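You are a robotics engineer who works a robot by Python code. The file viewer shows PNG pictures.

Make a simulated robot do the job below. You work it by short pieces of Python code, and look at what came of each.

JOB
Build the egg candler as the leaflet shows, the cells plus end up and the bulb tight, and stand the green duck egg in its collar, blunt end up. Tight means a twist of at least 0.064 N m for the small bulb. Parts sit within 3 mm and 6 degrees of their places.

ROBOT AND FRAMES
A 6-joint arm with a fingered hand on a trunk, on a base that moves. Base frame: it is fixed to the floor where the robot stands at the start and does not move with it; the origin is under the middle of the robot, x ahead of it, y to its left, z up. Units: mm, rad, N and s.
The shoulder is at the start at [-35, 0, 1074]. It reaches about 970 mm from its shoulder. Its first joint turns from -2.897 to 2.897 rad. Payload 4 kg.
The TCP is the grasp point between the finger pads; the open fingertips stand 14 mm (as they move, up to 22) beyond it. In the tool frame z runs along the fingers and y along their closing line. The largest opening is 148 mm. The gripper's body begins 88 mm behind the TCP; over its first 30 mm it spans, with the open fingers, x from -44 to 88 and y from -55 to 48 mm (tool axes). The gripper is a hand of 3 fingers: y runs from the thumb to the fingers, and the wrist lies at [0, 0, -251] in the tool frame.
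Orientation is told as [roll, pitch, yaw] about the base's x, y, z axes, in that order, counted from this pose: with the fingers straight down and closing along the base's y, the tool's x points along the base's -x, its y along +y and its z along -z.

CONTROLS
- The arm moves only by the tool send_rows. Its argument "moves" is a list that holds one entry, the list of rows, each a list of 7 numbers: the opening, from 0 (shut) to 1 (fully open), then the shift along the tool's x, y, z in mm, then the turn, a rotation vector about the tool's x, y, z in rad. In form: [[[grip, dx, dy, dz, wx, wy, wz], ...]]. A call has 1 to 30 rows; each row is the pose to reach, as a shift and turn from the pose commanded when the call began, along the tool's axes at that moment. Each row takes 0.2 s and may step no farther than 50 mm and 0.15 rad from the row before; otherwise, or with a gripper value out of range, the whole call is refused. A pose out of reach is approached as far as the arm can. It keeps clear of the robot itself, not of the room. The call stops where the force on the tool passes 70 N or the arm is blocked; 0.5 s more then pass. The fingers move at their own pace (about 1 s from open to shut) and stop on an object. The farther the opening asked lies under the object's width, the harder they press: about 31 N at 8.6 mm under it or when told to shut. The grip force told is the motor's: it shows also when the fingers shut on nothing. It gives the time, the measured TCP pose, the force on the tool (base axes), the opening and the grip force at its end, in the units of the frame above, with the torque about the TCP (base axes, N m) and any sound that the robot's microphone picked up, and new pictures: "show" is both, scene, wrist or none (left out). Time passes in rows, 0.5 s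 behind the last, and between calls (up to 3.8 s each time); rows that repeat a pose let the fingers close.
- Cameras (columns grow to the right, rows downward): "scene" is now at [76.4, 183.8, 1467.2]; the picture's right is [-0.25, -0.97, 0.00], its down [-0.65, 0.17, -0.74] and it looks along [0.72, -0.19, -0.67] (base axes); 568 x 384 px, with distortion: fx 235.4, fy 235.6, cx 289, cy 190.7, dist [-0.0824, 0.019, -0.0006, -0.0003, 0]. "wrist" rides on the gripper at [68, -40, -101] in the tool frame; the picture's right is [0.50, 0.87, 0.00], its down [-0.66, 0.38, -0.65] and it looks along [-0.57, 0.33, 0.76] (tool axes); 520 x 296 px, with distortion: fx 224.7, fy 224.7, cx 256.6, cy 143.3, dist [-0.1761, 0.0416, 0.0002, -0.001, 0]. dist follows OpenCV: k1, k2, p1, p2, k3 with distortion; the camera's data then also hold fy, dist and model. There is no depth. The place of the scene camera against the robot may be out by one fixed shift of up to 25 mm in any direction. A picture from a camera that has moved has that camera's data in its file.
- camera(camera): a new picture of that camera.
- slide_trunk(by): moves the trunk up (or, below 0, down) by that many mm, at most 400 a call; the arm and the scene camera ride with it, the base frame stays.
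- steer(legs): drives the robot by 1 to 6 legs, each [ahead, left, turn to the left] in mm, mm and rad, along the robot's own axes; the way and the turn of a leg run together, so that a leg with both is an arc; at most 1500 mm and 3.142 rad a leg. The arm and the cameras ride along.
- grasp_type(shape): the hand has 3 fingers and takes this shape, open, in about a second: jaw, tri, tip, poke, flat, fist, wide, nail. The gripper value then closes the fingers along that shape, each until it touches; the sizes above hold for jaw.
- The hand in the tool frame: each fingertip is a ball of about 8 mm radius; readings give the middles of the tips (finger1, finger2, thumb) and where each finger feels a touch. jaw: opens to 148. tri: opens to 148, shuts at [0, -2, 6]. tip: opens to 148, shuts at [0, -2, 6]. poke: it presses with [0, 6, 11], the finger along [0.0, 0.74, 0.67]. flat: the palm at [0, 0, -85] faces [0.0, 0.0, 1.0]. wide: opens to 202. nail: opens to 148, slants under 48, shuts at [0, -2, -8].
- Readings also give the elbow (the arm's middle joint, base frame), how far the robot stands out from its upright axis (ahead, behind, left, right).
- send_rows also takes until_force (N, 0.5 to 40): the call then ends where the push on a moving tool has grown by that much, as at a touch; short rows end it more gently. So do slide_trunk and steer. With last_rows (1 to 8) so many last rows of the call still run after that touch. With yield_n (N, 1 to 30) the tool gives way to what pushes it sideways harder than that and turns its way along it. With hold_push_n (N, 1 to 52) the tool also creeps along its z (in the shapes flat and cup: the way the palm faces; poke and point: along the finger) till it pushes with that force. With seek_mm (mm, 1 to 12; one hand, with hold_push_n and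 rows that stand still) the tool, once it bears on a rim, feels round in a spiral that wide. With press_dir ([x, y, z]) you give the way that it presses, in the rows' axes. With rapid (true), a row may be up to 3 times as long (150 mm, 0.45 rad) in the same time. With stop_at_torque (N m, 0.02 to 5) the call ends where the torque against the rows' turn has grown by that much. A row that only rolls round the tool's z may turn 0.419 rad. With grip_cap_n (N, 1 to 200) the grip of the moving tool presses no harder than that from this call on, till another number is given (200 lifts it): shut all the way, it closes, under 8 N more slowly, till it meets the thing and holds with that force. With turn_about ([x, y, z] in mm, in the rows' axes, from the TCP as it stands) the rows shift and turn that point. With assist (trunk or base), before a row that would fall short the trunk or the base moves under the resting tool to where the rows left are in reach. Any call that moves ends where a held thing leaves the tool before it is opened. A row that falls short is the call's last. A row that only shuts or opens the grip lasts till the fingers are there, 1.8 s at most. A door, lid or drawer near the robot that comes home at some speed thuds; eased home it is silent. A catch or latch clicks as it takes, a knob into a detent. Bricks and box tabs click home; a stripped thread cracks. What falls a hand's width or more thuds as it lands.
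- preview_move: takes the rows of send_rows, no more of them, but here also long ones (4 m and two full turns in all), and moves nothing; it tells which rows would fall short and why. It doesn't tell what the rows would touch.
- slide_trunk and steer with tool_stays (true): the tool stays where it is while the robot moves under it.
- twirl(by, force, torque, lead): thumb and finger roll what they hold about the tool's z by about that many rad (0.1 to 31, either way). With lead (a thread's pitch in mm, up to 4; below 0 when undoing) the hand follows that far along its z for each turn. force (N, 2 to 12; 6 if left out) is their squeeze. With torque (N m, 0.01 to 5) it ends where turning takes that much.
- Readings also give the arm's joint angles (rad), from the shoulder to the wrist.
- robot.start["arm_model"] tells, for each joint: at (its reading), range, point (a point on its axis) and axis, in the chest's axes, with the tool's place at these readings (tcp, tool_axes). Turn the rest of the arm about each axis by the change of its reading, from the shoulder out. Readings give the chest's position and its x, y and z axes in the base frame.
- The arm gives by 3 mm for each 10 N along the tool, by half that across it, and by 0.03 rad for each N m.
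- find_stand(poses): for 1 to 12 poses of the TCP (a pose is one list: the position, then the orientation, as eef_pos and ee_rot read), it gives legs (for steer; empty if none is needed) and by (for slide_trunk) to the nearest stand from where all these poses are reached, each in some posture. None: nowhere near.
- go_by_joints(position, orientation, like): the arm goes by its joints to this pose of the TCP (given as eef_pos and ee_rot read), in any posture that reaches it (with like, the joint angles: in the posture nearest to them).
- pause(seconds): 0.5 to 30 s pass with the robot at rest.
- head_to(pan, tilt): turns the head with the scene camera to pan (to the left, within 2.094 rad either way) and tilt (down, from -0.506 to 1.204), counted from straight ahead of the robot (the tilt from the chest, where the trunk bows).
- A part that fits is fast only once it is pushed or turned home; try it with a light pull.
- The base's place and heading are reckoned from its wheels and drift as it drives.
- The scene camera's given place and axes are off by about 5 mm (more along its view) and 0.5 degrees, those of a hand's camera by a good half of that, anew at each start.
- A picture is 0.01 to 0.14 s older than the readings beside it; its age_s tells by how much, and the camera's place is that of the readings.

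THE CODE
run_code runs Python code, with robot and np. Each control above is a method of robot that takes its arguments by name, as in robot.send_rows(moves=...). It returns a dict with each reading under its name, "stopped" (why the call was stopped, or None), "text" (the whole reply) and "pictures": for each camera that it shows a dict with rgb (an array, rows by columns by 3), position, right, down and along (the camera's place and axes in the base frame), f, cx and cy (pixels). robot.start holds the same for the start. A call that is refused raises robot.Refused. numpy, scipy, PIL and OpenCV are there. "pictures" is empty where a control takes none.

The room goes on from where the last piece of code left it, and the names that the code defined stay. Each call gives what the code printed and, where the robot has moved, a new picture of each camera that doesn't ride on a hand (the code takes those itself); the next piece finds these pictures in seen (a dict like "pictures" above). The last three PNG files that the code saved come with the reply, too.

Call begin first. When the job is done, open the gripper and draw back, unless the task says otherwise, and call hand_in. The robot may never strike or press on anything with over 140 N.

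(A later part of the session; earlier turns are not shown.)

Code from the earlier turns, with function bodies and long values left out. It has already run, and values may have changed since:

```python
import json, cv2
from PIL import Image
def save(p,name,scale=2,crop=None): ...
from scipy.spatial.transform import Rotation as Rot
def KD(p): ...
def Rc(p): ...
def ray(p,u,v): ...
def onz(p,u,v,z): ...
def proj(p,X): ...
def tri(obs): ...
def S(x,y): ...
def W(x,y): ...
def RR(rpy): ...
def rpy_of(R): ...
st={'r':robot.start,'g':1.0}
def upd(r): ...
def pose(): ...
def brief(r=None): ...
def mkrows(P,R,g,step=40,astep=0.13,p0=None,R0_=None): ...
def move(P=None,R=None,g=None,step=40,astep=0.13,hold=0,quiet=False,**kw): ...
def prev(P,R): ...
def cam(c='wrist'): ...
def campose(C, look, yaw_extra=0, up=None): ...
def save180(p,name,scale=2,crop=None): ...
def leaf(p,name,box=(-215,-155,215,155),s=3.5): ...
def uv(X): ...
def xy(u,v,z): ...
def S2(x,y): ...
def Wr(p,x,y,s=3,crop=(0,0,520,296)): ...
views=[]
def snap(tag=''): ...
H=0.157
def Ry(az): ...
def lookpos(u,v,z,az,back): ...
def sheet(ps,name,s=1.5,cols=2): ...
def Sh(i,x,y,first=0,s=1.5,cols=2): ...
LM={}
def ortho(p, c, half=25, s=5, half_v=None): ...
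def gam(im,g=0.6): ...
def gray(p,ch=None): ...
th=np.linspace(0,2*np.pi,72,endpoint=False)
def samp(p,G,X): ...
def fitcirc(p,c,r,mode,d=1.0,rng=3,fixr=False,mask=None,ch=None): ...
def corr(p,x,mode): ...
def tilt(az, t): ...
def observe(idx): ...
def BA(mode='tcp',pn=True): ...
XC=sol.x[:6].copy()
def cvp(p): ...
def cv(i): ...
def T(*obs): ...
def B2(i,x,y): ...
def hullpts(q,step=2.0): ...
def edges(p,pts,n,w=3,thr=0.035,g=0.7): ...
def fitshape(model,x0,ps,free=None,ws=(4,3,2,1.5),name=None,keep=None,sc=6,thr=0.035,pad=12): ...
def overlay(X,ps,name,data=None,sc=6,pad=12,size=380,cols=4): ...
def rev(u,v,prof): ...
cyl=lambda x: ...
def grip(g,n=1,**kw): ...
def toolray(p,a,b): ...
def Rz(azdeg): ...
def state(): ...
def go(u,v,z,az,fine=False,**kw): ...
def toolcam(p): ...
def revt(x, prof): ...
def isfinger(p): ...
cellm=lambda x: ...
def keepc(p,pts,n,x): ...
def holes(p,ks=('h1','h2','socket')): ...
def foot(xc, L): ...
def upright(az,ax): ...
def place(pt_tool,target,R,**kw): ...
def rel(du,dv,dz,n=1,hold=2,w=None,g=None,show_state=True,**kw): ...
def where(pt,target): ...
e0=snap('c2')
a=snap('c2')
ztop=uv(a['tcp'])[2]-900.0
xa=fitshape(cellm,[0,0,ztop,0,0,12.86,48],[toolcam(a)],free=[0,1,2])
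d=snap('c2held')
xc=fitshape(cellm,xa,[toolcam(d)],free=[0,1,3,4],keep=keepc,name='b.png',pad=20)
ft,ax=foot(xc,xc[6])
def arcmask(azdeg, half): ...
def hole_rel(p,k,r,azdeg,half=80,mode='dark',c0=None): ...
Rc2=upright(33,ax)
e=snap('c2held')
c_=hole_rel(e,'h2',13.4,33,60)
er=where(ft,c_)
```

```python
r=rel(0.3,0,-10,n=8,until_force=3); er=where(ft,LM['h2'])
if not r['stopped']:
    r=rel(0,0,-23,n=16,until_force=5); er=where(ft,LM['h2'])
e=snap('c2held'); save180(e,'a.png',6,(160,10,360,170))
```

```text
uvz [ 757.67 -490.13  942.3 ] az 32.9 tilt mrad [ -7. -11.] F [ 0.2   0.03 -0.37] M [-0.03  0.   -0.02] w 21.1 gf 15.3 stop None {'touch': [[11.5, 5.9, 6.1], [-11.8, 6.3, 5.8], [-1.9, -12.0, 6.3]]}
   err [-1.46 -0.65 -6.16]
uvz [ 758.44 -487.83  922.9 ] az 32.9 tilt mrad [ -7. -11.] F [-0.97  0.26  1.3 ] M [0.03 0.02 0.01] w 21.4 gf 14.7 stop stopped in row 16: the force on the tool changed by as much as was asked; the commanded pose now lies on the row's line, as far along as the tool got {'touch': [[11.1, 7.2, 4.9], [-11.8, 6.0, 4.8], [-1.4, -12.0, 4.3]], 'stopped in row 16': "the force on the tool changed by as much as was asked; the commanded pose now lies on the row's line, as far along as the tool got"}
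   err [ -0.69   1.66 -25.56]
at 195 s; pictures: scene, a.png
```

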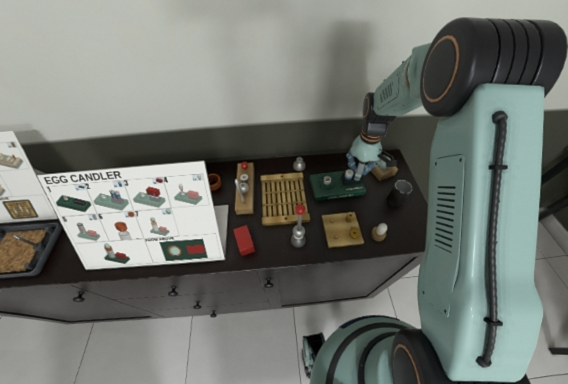

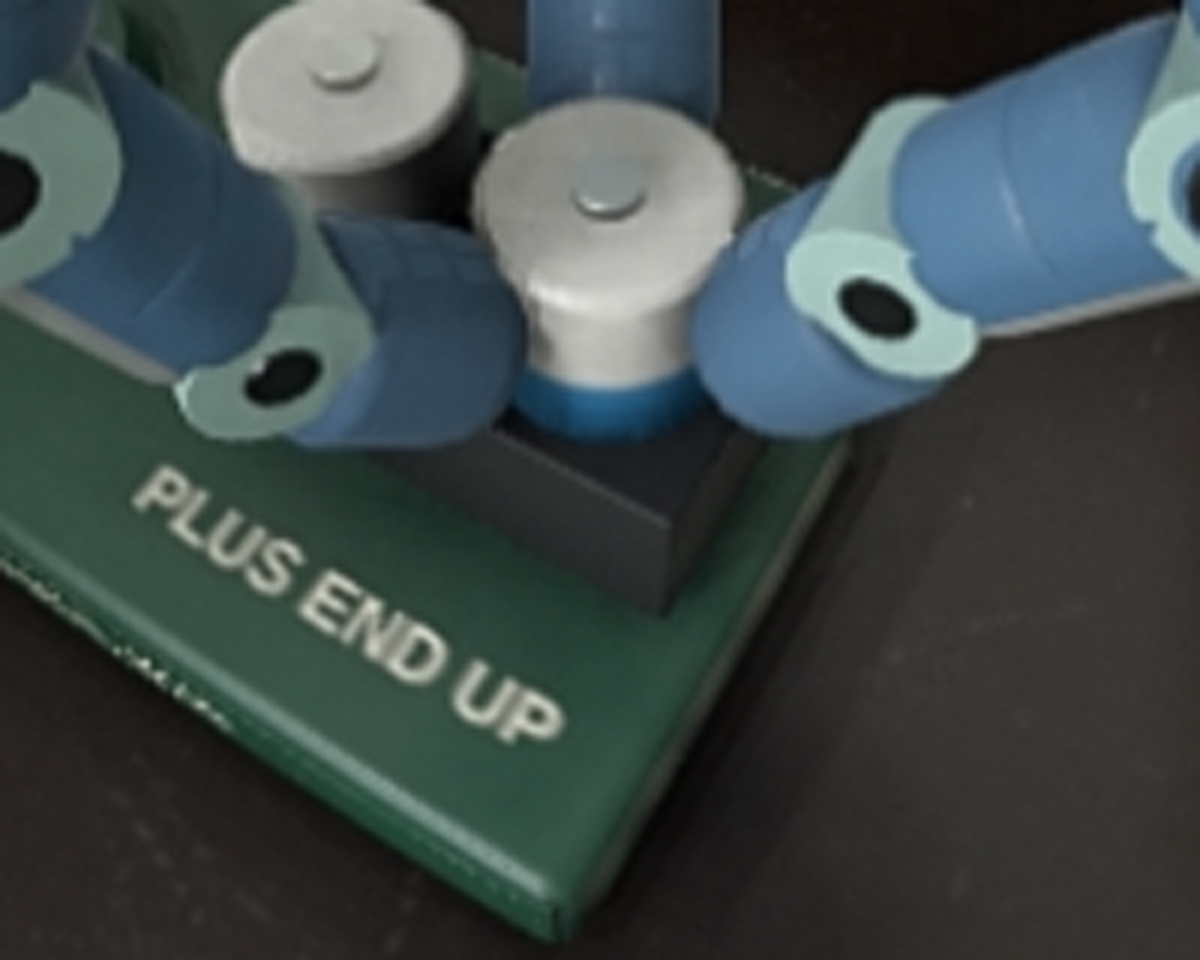

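```python
rel(0,0,-2,n=4,until_force=5)
grip(0.26,3); state()
rel(0,0,50,n=4)
go(720,-500,1030,10)
upd(robot.grasp_type(shape='wide')); st['g']=1
n0=len(views); print(n0)
for u,v,z,az in [(680,-470,1000,0),(740,-545,1010,70),(700,-540,1010,-30),(560,-590,1010,30),(590,-500,1010,-60),(740,-520,1000,-90)]:
    go(u,v,z,az); snap('s2')
sheet(views[n0:n0+4],'a.png'); sheet(views[n0+4:],'b.png')
```

```text
uvz [ 758.54 -487.84  922.6 ] az 32.9 tilt mrad [ -7. -11.] F [ 0.61 -0.32  4.76] M [ 0.02  0.04 -0.01] w 21.4 gf 14.6 stop None {'touch': [[11.3, 6.9, 5.9], [-12.1, 6.0, 5.3], [-0.9, -12.2, 5.2]]}
uvz [ 758.54 -487.84  922.6 ] az 32.9 tilt mrad [ -7. -11.] F [-0.03  0.22  0.46] M [-0.01 -0.01  0.01] w 39.2 gf 0.1 stop None {}
uvz [ 757.71 -489.23  969.5 ] az 32.9 tilt mrad [ -7. -11.] F [-0.19  0.33  0.67] M [0.01 0.03 0.  ] w 39.2 gf 0.1 stop None {}
uvz [ 721.77 -498.22 1030.2 ] az 10.3 tilt mrad [ 8. -8.] F [-0.37 -0.    0.34] M [-0.02  0.03 -0.03] w 39.2 gf 0.1 stop None {}
37
uvz [ 679.43 -472.07 1000.7 ] az -0.0 tilt mrad [-1. -1.] F [-0.69  0.05 -0.35] M [0.04 0.   0.02] w 202.0 gf 0.0 stop None {}
uvz [ 740.88 -544.38 1010.5 ] az 70.1 tilt mrad [-3.  4.] F [ 0.65 -0.11 -0.05] M [-0.   -0.01  0.02] w 202.0 gf 0.0 stop None {}
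uvz [ 698.19 -539.03 1008.8 ] az -30.3 tilt mrad [ 2. -3.] F [ 0.11  0.07 -0.05] M [ 0.01 -0.01  0.  ] w 202.0 gf 0.1 stop None {}
uvz [ 560.2  -590.79 1011.6 ] az 30.1 tilt mrad [3. 6.] F [-0.21  0.1   0.14] M [ 0.05 -0.03 -0.02] w 202.0 gf 0.0 stop None {}
uvz [ 589.87 -500.62 1010.  ] az -60.1 tilt mrad [-6. -3.] F [-0.03 -0.64  0.43] M [-0.01 -0.01  0.  ] w 202.0 gf 0.0 stop None {}
uvz [ 739.87 -519.41  998.9 ] az -89.9 tilt mrad [ 6. -2.] F [ 0.81 -0.27  0.22] M [-0.01 -0.02 -0.02] w 202.0 gf 0.0 stop None {}
at 215 s; pictures: scene, a.png, b.png
```

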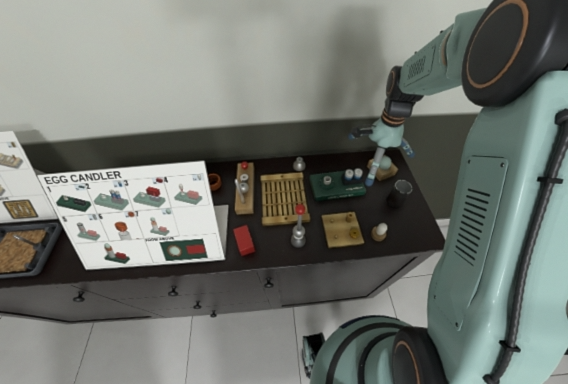

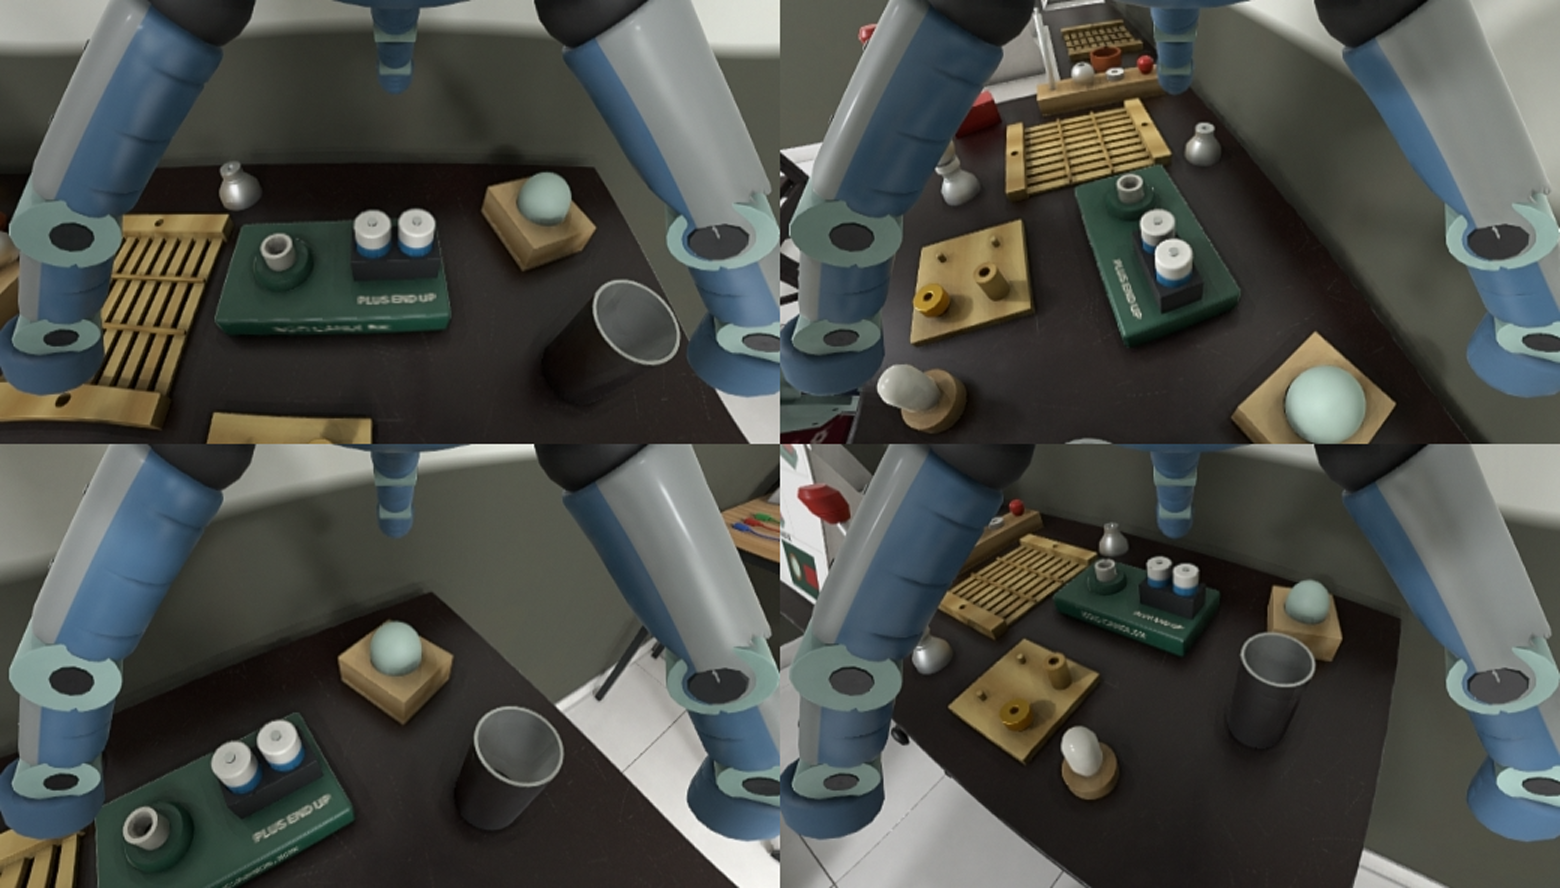

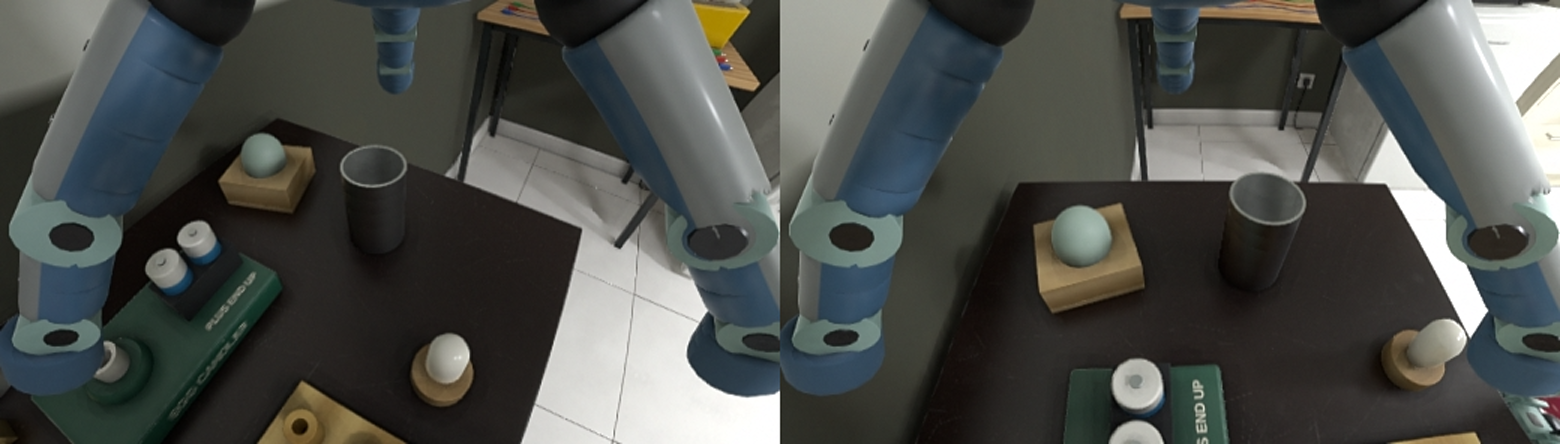

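```python
def box(x): # u,v,ang(long axis from +u),L,W,z0,z1
    a=np.array([np.cos(x[2]),np.sin(x[2])]);b=np.array([-a[1],a[0]])
    return np.array([xy(*(np.array(x[:2])+a*i*x[3]/2+b*j*x[4]/2),z) for i in(-1,1) for j in (-1,1) for z in x[5:7]])
def ch(ids): return [cv(i) for i in ids]
cov=fitshape(box,[572,-99,0.27,73,41,852,890],ch([12,13,14,15,16,17]),name='a.png')
hc=(LM['h1']+LM['h2'])/2
def grid(im,half,hv,s,step=10):
    im=im.copy()
    for t in np.arange(-100,101,step):
        y=int(round((half+t)*s));x=int(round((hv+t)*s))
        for tt in np.arange(-100,101,step):
            xx=int(round((hv+tt)*s)); cv2.circle(im,(xx,y),1,(255,0,0) if t or tt else (255,255,0),-1)
    return im
Image.fromarray(np.vstack([np.hstack([grid(gam(ortho(cv(i),hc,30,7,50),0.45),30,50,7) for i in ids]) for ids in ([1,7],[9,3],[6,2])])).save('b.png')
print(uv(hc))
```

```text
fit [571.09 -98.47   0.26  73.97  41.6  853.85 892.12] med res 0.15 428
[ 757.8  -472.52  903.78]
at 215 s; pictures: a.png, b.png
```

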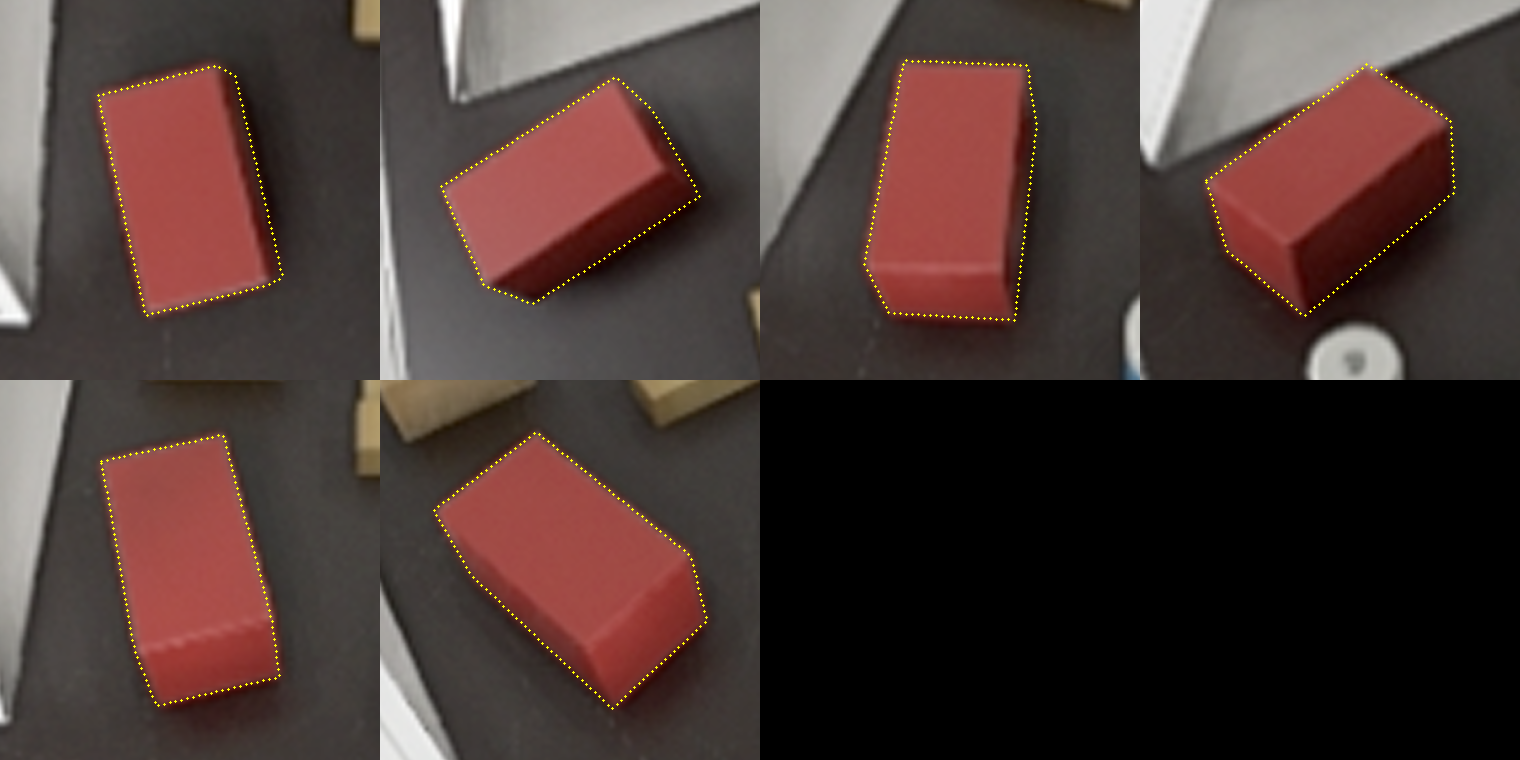

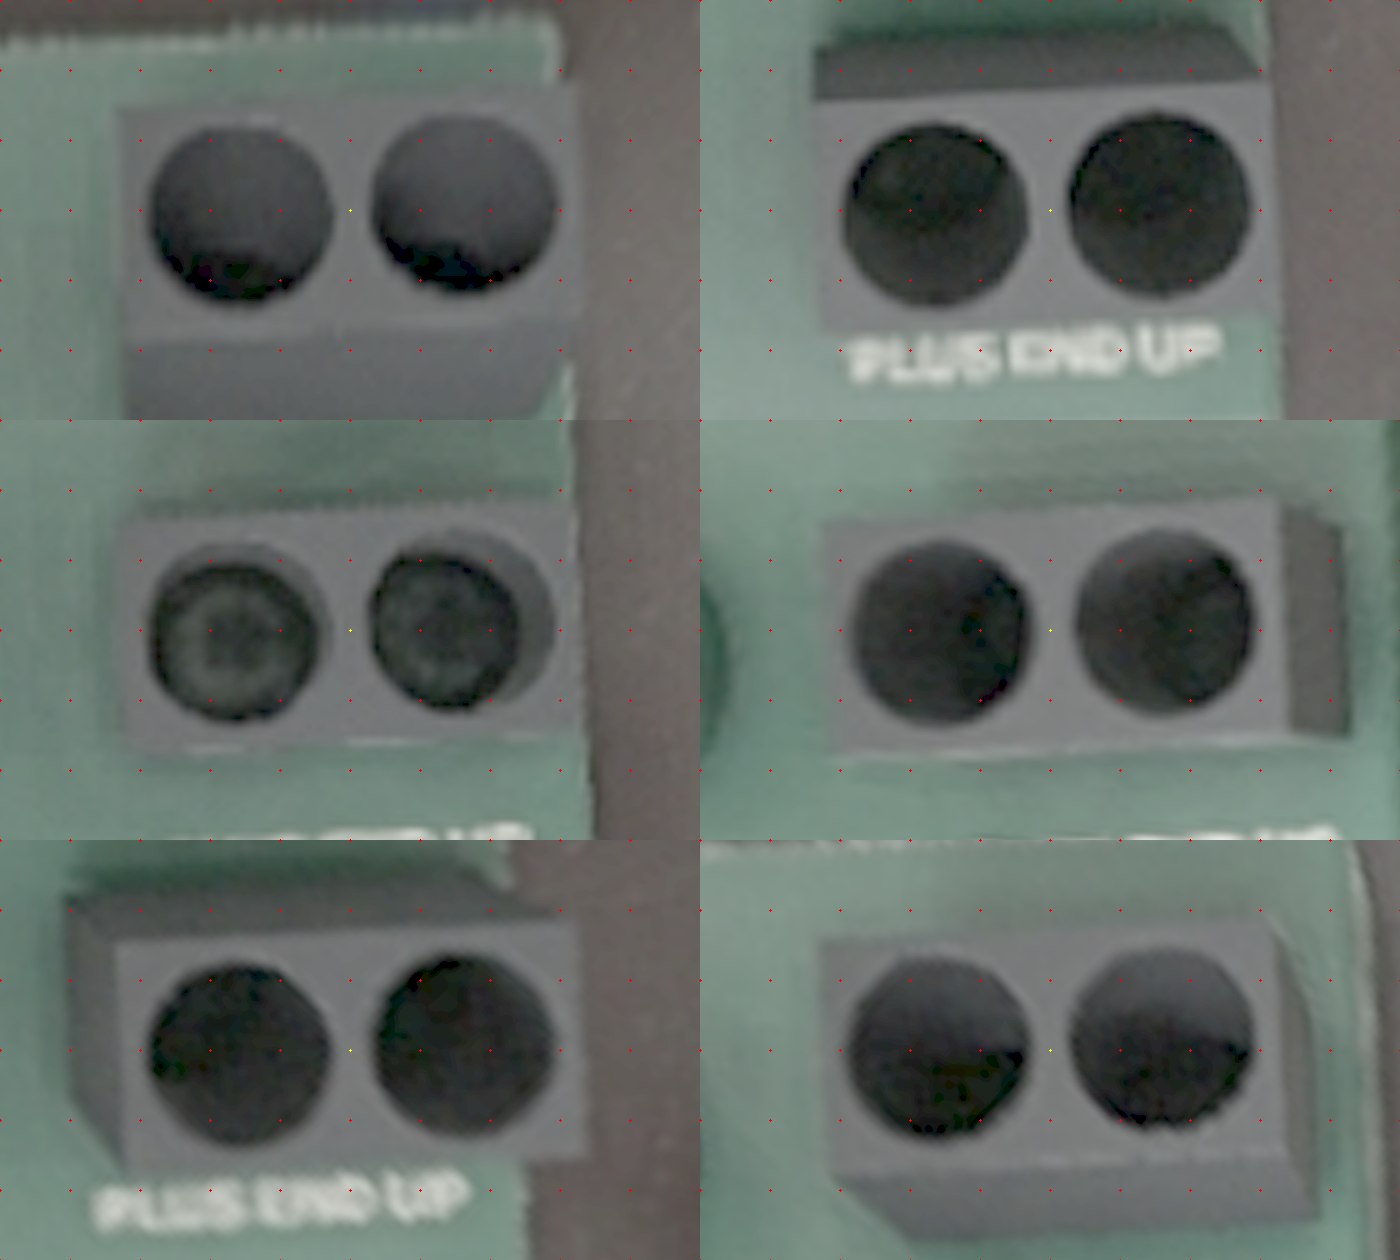

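```python
go(700,-480,1100,0)
upd(robot.grasp_type(shape='tri')); grip(0.43,2)
go(600,-170,1120,20)
go(582,-125,1110,135); print(st['r']['joint angles'])
go(582,-110,1000,135,step=15,until_force=3)
e0=snap('cov'); save180(e0,'a.png',2)
cov2=fitshape(box,cov,[cvp(e0)],free=[0,1,2],name='b.png')
s=cam('scene'); save(s,'c.png',5,(150,120,350,280))
```

```text
uvz [ 701.96 -480.1  1100.4 ] az -0.2 tilt mrad [ 3. -2.] F [0.54 0.2  0.36] M [-0.02 -0.02 -0.01] w 202.0 gf 0.0 stop None {}
uvz [ 597.24 -168.89 1121.  ] az 20.0 tilt mrad [ 1. -0.] F [-0.13  0.77 -0.2 ] M [-0.02 -0.01 -0.02] w 63.4 gf 0.1 stop None {}
uvz [ 583.4 -126.5 1110.1] az 135.4 tilt mrad [-7.  4.] F [0.08 0.04 0.02] M [-0.02  0.01  0.01] w 63.4 gf 0.0 stop None {}
[-0.672, 0.23, 0.0, 1.813, -0.056, 1.031, -2.705]
uvz [ 580.67 -110.48 1001.1 ] az 134.7 tilt mrad [4. 3.] F [ 0.01 -0.07  0.01] M [ 0.01 -0.01  0.01] w 63.4 gf 0.0 stop None {}
fit [570.87 -99.     0.26  73.97  41.6  853.85 892.12] med res 0.14 112
at 233 s; pictures: scene, a.png, b.png, c.png
```

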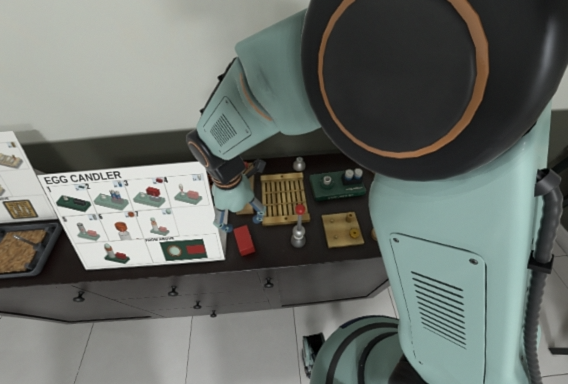

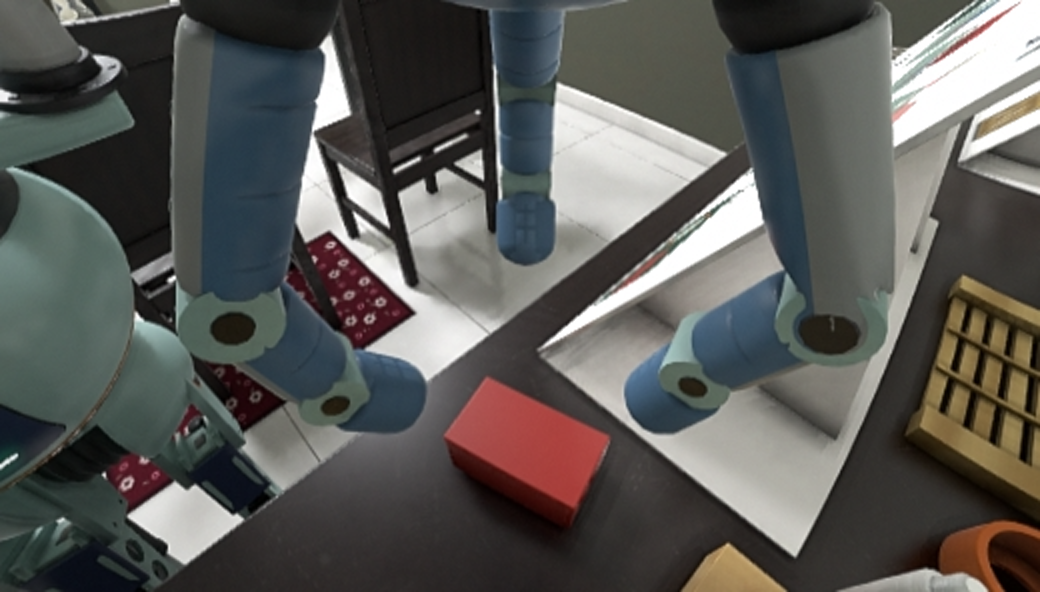

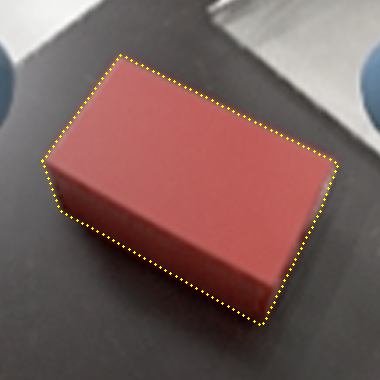

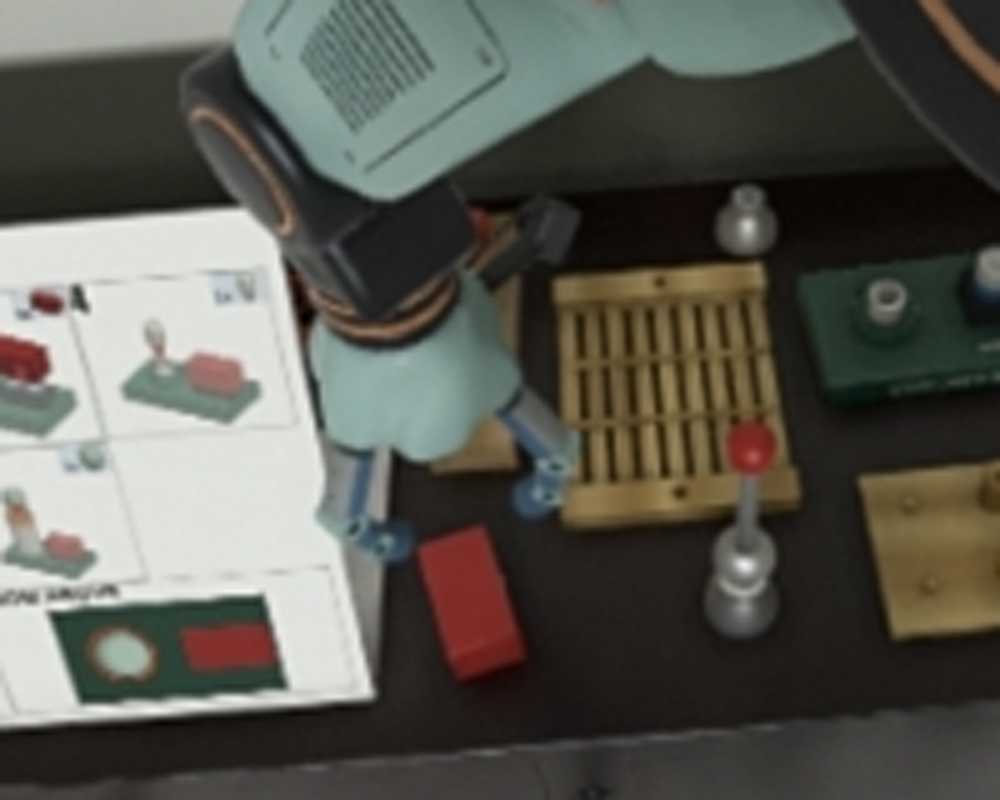

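```python
go(582,-104,918,135,step=12,until_force=2.5)
go(582.1,-95.7,912,135,step=4,until_force=2.5)
e0=snap('cov')
go(582.1,-95.7,887,135,step=6,until_force=2.5,fine=True)
a=snap('cov'); sheet([e0,a],'a.png',2,1)
s=cam('scene'); save(s,'c.png',5,(150,120,350,280))
```

```text
uvz [ 582.04 -103.1   917.6 ] az 135.0 tilt mrad [ 2. -5.] F [0.26 0.42 0.9 ] M [-0.02  0.01 -0.01] w 63.4 gf 0.1 stop None {}
uvz [581.69 -95.75 912.3 ] az 135.2 tilt mrad [-4. -0.] F [ 0.09 -0.64 -0.03] M [-0.04  0.01 -0.03] w 63.4 gf 0.0 stop None {}
uvz [581.77 -96.48 886.8 ] az 135.1 tilt mrad [-3.  0.] F [-0.26  0.26  0.16] M [-0.02  0.   -0.01] w 63.4 gf 0.0 stop None {}
at 241 s; pictures: scene, a.png, c.png
```

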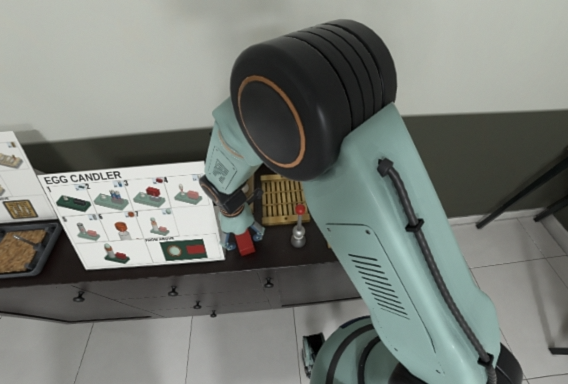

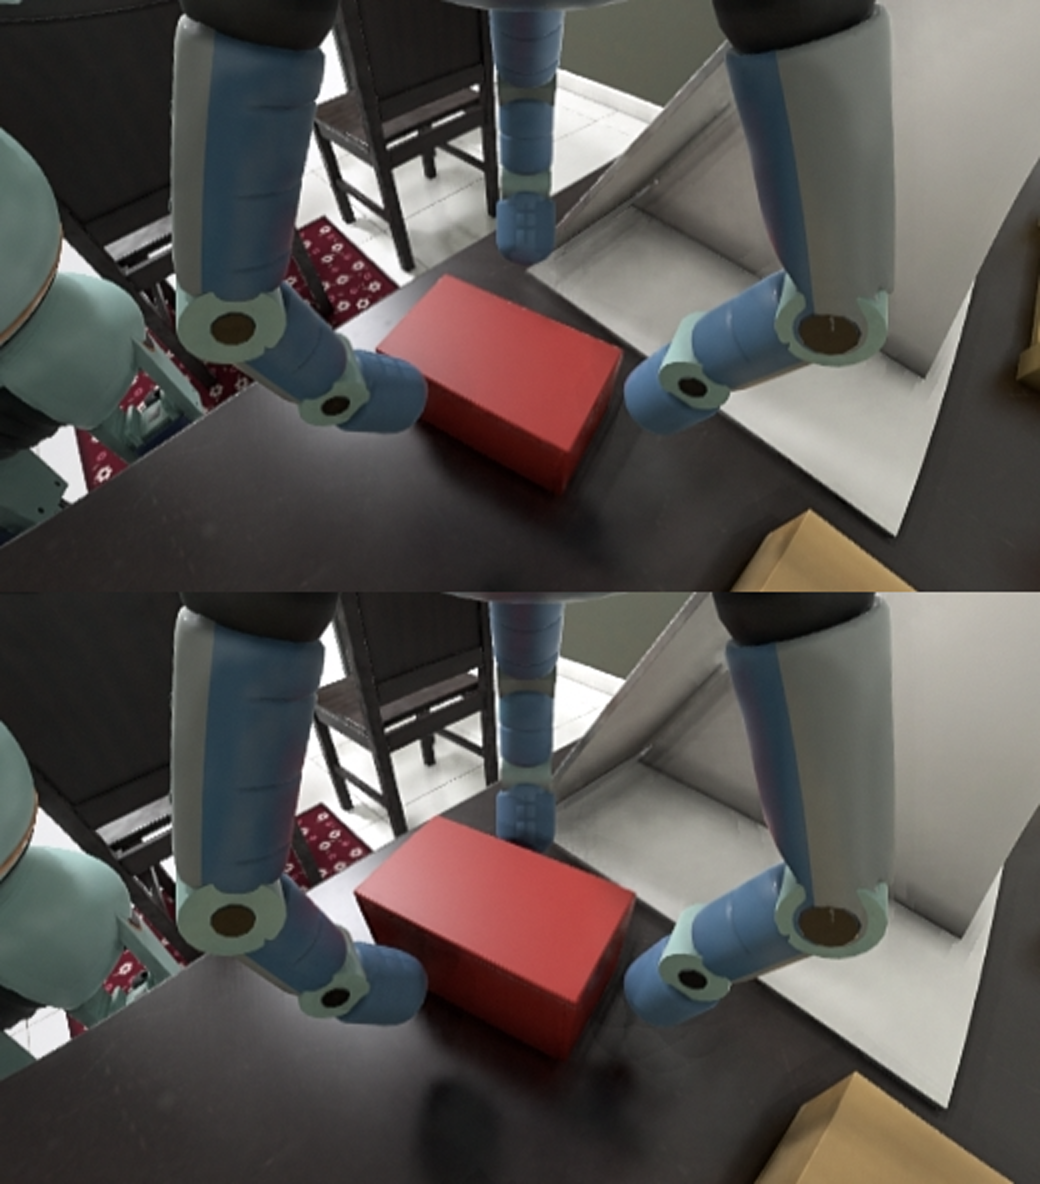

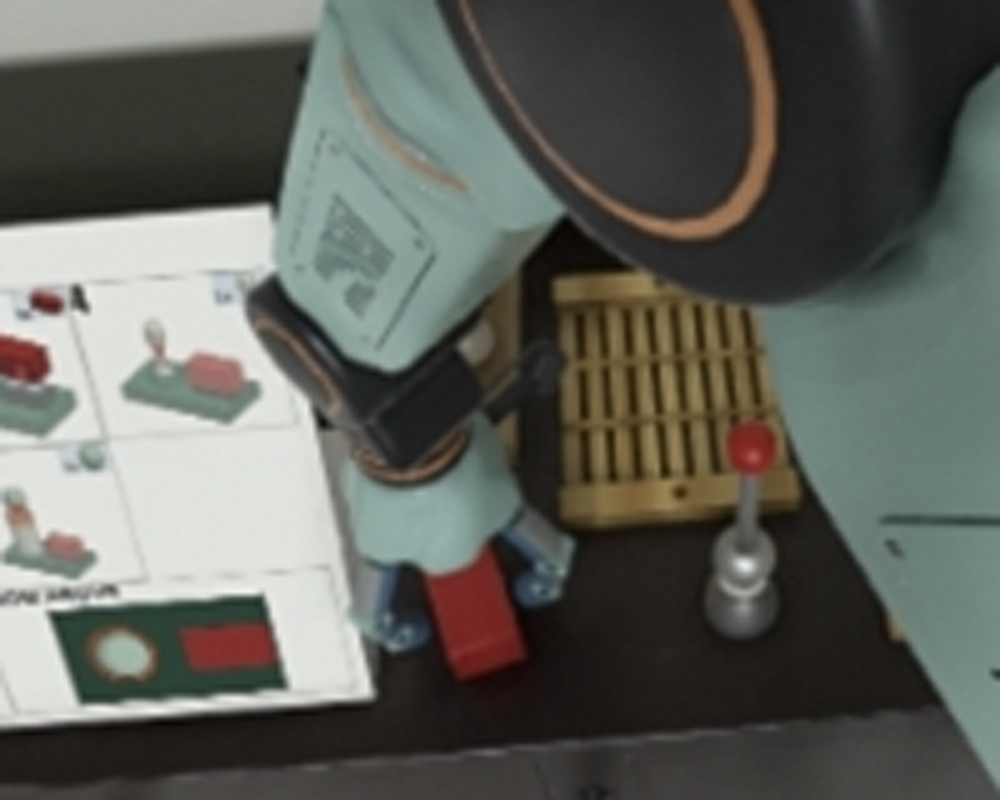

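```python
def boxt(x): # tool frame: top centre xyz, rotvec, L(along y), W, Hh
    R=Rot.from_rotvec(x[3:6]).as_matrix()
    return np.array([np.array(x[:3])+R@[i*x[7]/2,j*x[6]/2,k*x[8]] for i in(-1,1) for j in (-1,1) for k in (0,1)])
def fingermask(p):
    im=p['rgb'].astype(int); m=((im[...,2]>im[...,0]+12)&(im[...,2]>50))|((im[...,1]>im[...,0]+14)&(im[...,1]>110))
    return cv2.dilate(m.astype(np.uint8),np.ones((3,3)))>0
def keepf(p,pts,n,x):
    m=fingermask(p); q=np.round(pts-n*2.5).astype(int); q[:,0]=np.clip(q[:,0],0,519);q[:,1]=np.clip(q[:,1],0,295); return ~m[q[:,1],q[:,0]]
ztop=uv(a['tcp'])[2]-892.1
ba=fitshape(boxt,[0,11,ztop,0,0,0,74,41.6,39.5],[toolcam(a)],free=[0,1,5,6,7,8],keep=keepf,name='a.png')
r=grip(0,3,grip_cap_n=4); state(); r=grip(0,3,grip_cap_n=12); state()
b=snap('covheld')
rel(0,-3,20,n=4)
c=snap('covheld')
bb=fitshape(boxt,ba,[toolcam(c)],free=[0,1,2,3,4,5],ws=(7,5,3,2,1.5),keep=keepf,name='b.png'); print(bb[3:6]*1000)
sheet([b,c],'c.png',1.5)
```

```text
fit [ 0.75 10.5  -5.3   0.    0.   -0.01 71.96 40.47 40.06] med res 0.12 176
uvz [581.66 -96.56 886.7 ] az 135.1 tilt mrad [-3.  0.] F [ 0.02 -0.    0.13] M [-0.02  0.02 -0.02] w 46.3 gf 4.2 stop None {'touch': [[20.9, 15.2, 5.8], [-21.3, 15.1, 6.6], [0.1, -23.4, 6.3]]}
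uvz [581.66 -96.56 886.7 ] az 135.1 tilt mrad [-3.  0.] F [ 0.2  -0.02  0.33] M [-0.02 -0.01  0.03] w 45.6 gf 12.2 stop None {'touch': [[21.5, 14.1, 5.1], [-19.9, 14.6, 5.0], [-0.4, -23.1, 5.2]]}
uvz [582.41 -99.51 907.8 ] az 135.1 tilt mrad [-3.  0.] F [ 0.46  0.07 -0.37] M [-0.01 -0.01 -0.04] w 45.4 gf 11.8 stop None {'touch': [[20.9, 15.1, 4.8], [-21.0, 15.4, 4.8], [-0.2, -22.8, 4.7]]}
fit [-2.34 13.39 -0.64 -0.04 -0.06 -0.06 71.96 40.47 40.06] med res 0.21 77
[-41.91 -57.35 -59.28]
at 245 s; pictures: scene, a.png, b.png, c.png
```

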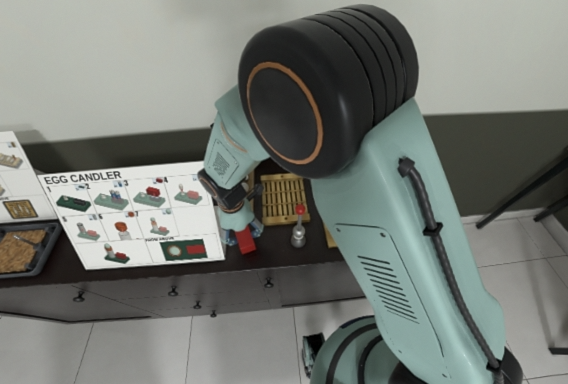

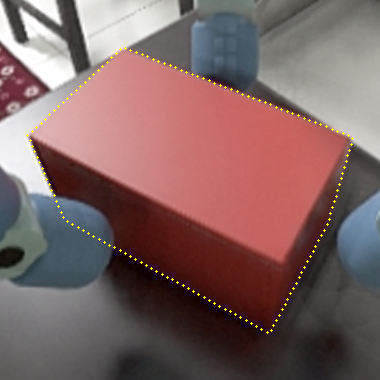

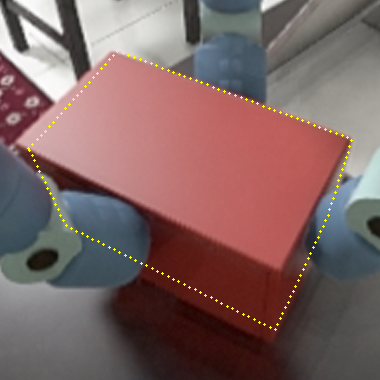

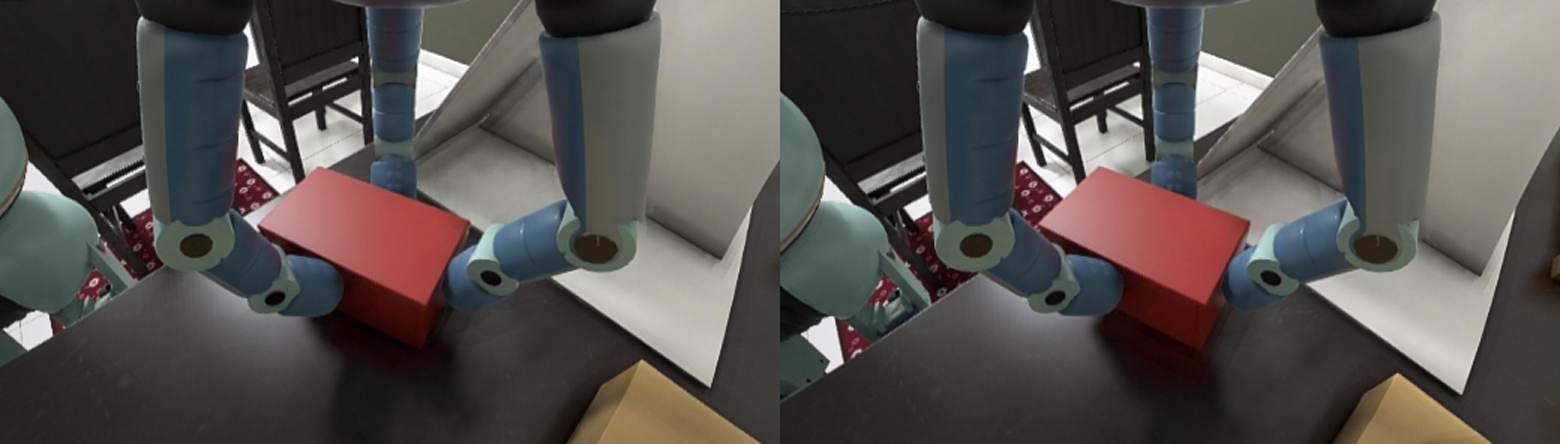

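```python
ia=[i for i,p in enumerate(views) if p['tag']=='cov']; print(ia)
cov3=fitshape(box,cov,ch([12,13,14,15,16,17]+ia),keep=keepf,ws=(3,2,1.5),name='a.png')
rel(0,-15,40,n=4); go(582,-125,1110,135,step=25)
go(660,-300,1120,60); go(757,-484,1080,32.8); go(757.2,-484,1010,32.8,step=20)
d=snap('covheld'); save180(d,'b.png',5,(130,10,400,200))
```

```text
[43, 44, 45]
fit [570.75 -98.92   0.28  73.15  41.15 853.45 890.98] med res 0.27 867
uvz [ 581.32 -113.41  947.5 ] az 135.1 tilt mrad [-3.  0.] F [ 0.21 -0.17 -0.14] M [-0.03  0.   -0.01] w 45.9 gf 12.2 stop None {'touch': [[20.6, 14.6, 5.1], [-19.9, 15.5, 5.3], [0.1, -23.6, 4.8]]}
uvz [ 582.39 -125.83 1110.4 ] az 135.1 tilt mrad [-3.  0.] F [-0.3  -0.35  0.09] M [ 0.02  0.02 -0.04] w 45.7 gf 12.0 stop None {'touch': [[20.5, 15.2, 5.3], [-20.3, 14.8, 5.7], [-0.3, -21.9, 5.4]]}
uvz [ 660.91 -300.06 1119.4 ] az 59.7 tilt mrad [ 4. -1.] F [ 0.11 -0.49 -0.26] M [-0.02  0.03  0.02] w 45.2 gf 11.6 stop None {'touch': [[21.7, 15.6, 5.4], [-20.8, 16.9, 6.4], [0.4, -22.3, 5.2]]}
uvz [ 755.91 -485.3  1081.6 ] az 32.7 tilt mrad [2. 2.] F [ 0.46 -0.27 -0.16] M [ 0.    0.03 -0.05] w 44.6 gf 12.0 stop None {'touch': [[21.2, 15.5, 4.8], [-21.1, 15.5, 5.6], [0.3, -22.0, 4.6]]}
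uvz [ 756.19 -482.2  1008.8 ] az 32.7 tilt mrad [2. 0.] F [ 0.39 -0.09 -0.8 ] M [-0.01 -0.01  0.01] w 44.6 gf 11.9 stop None {'touch': [[21.2, 16.5, 5.3], [-21.6, 15.8, 5.3], [0.1, -21.9, 4.9]]}
at 254 s; pictures: scene, a.png, b.png
```

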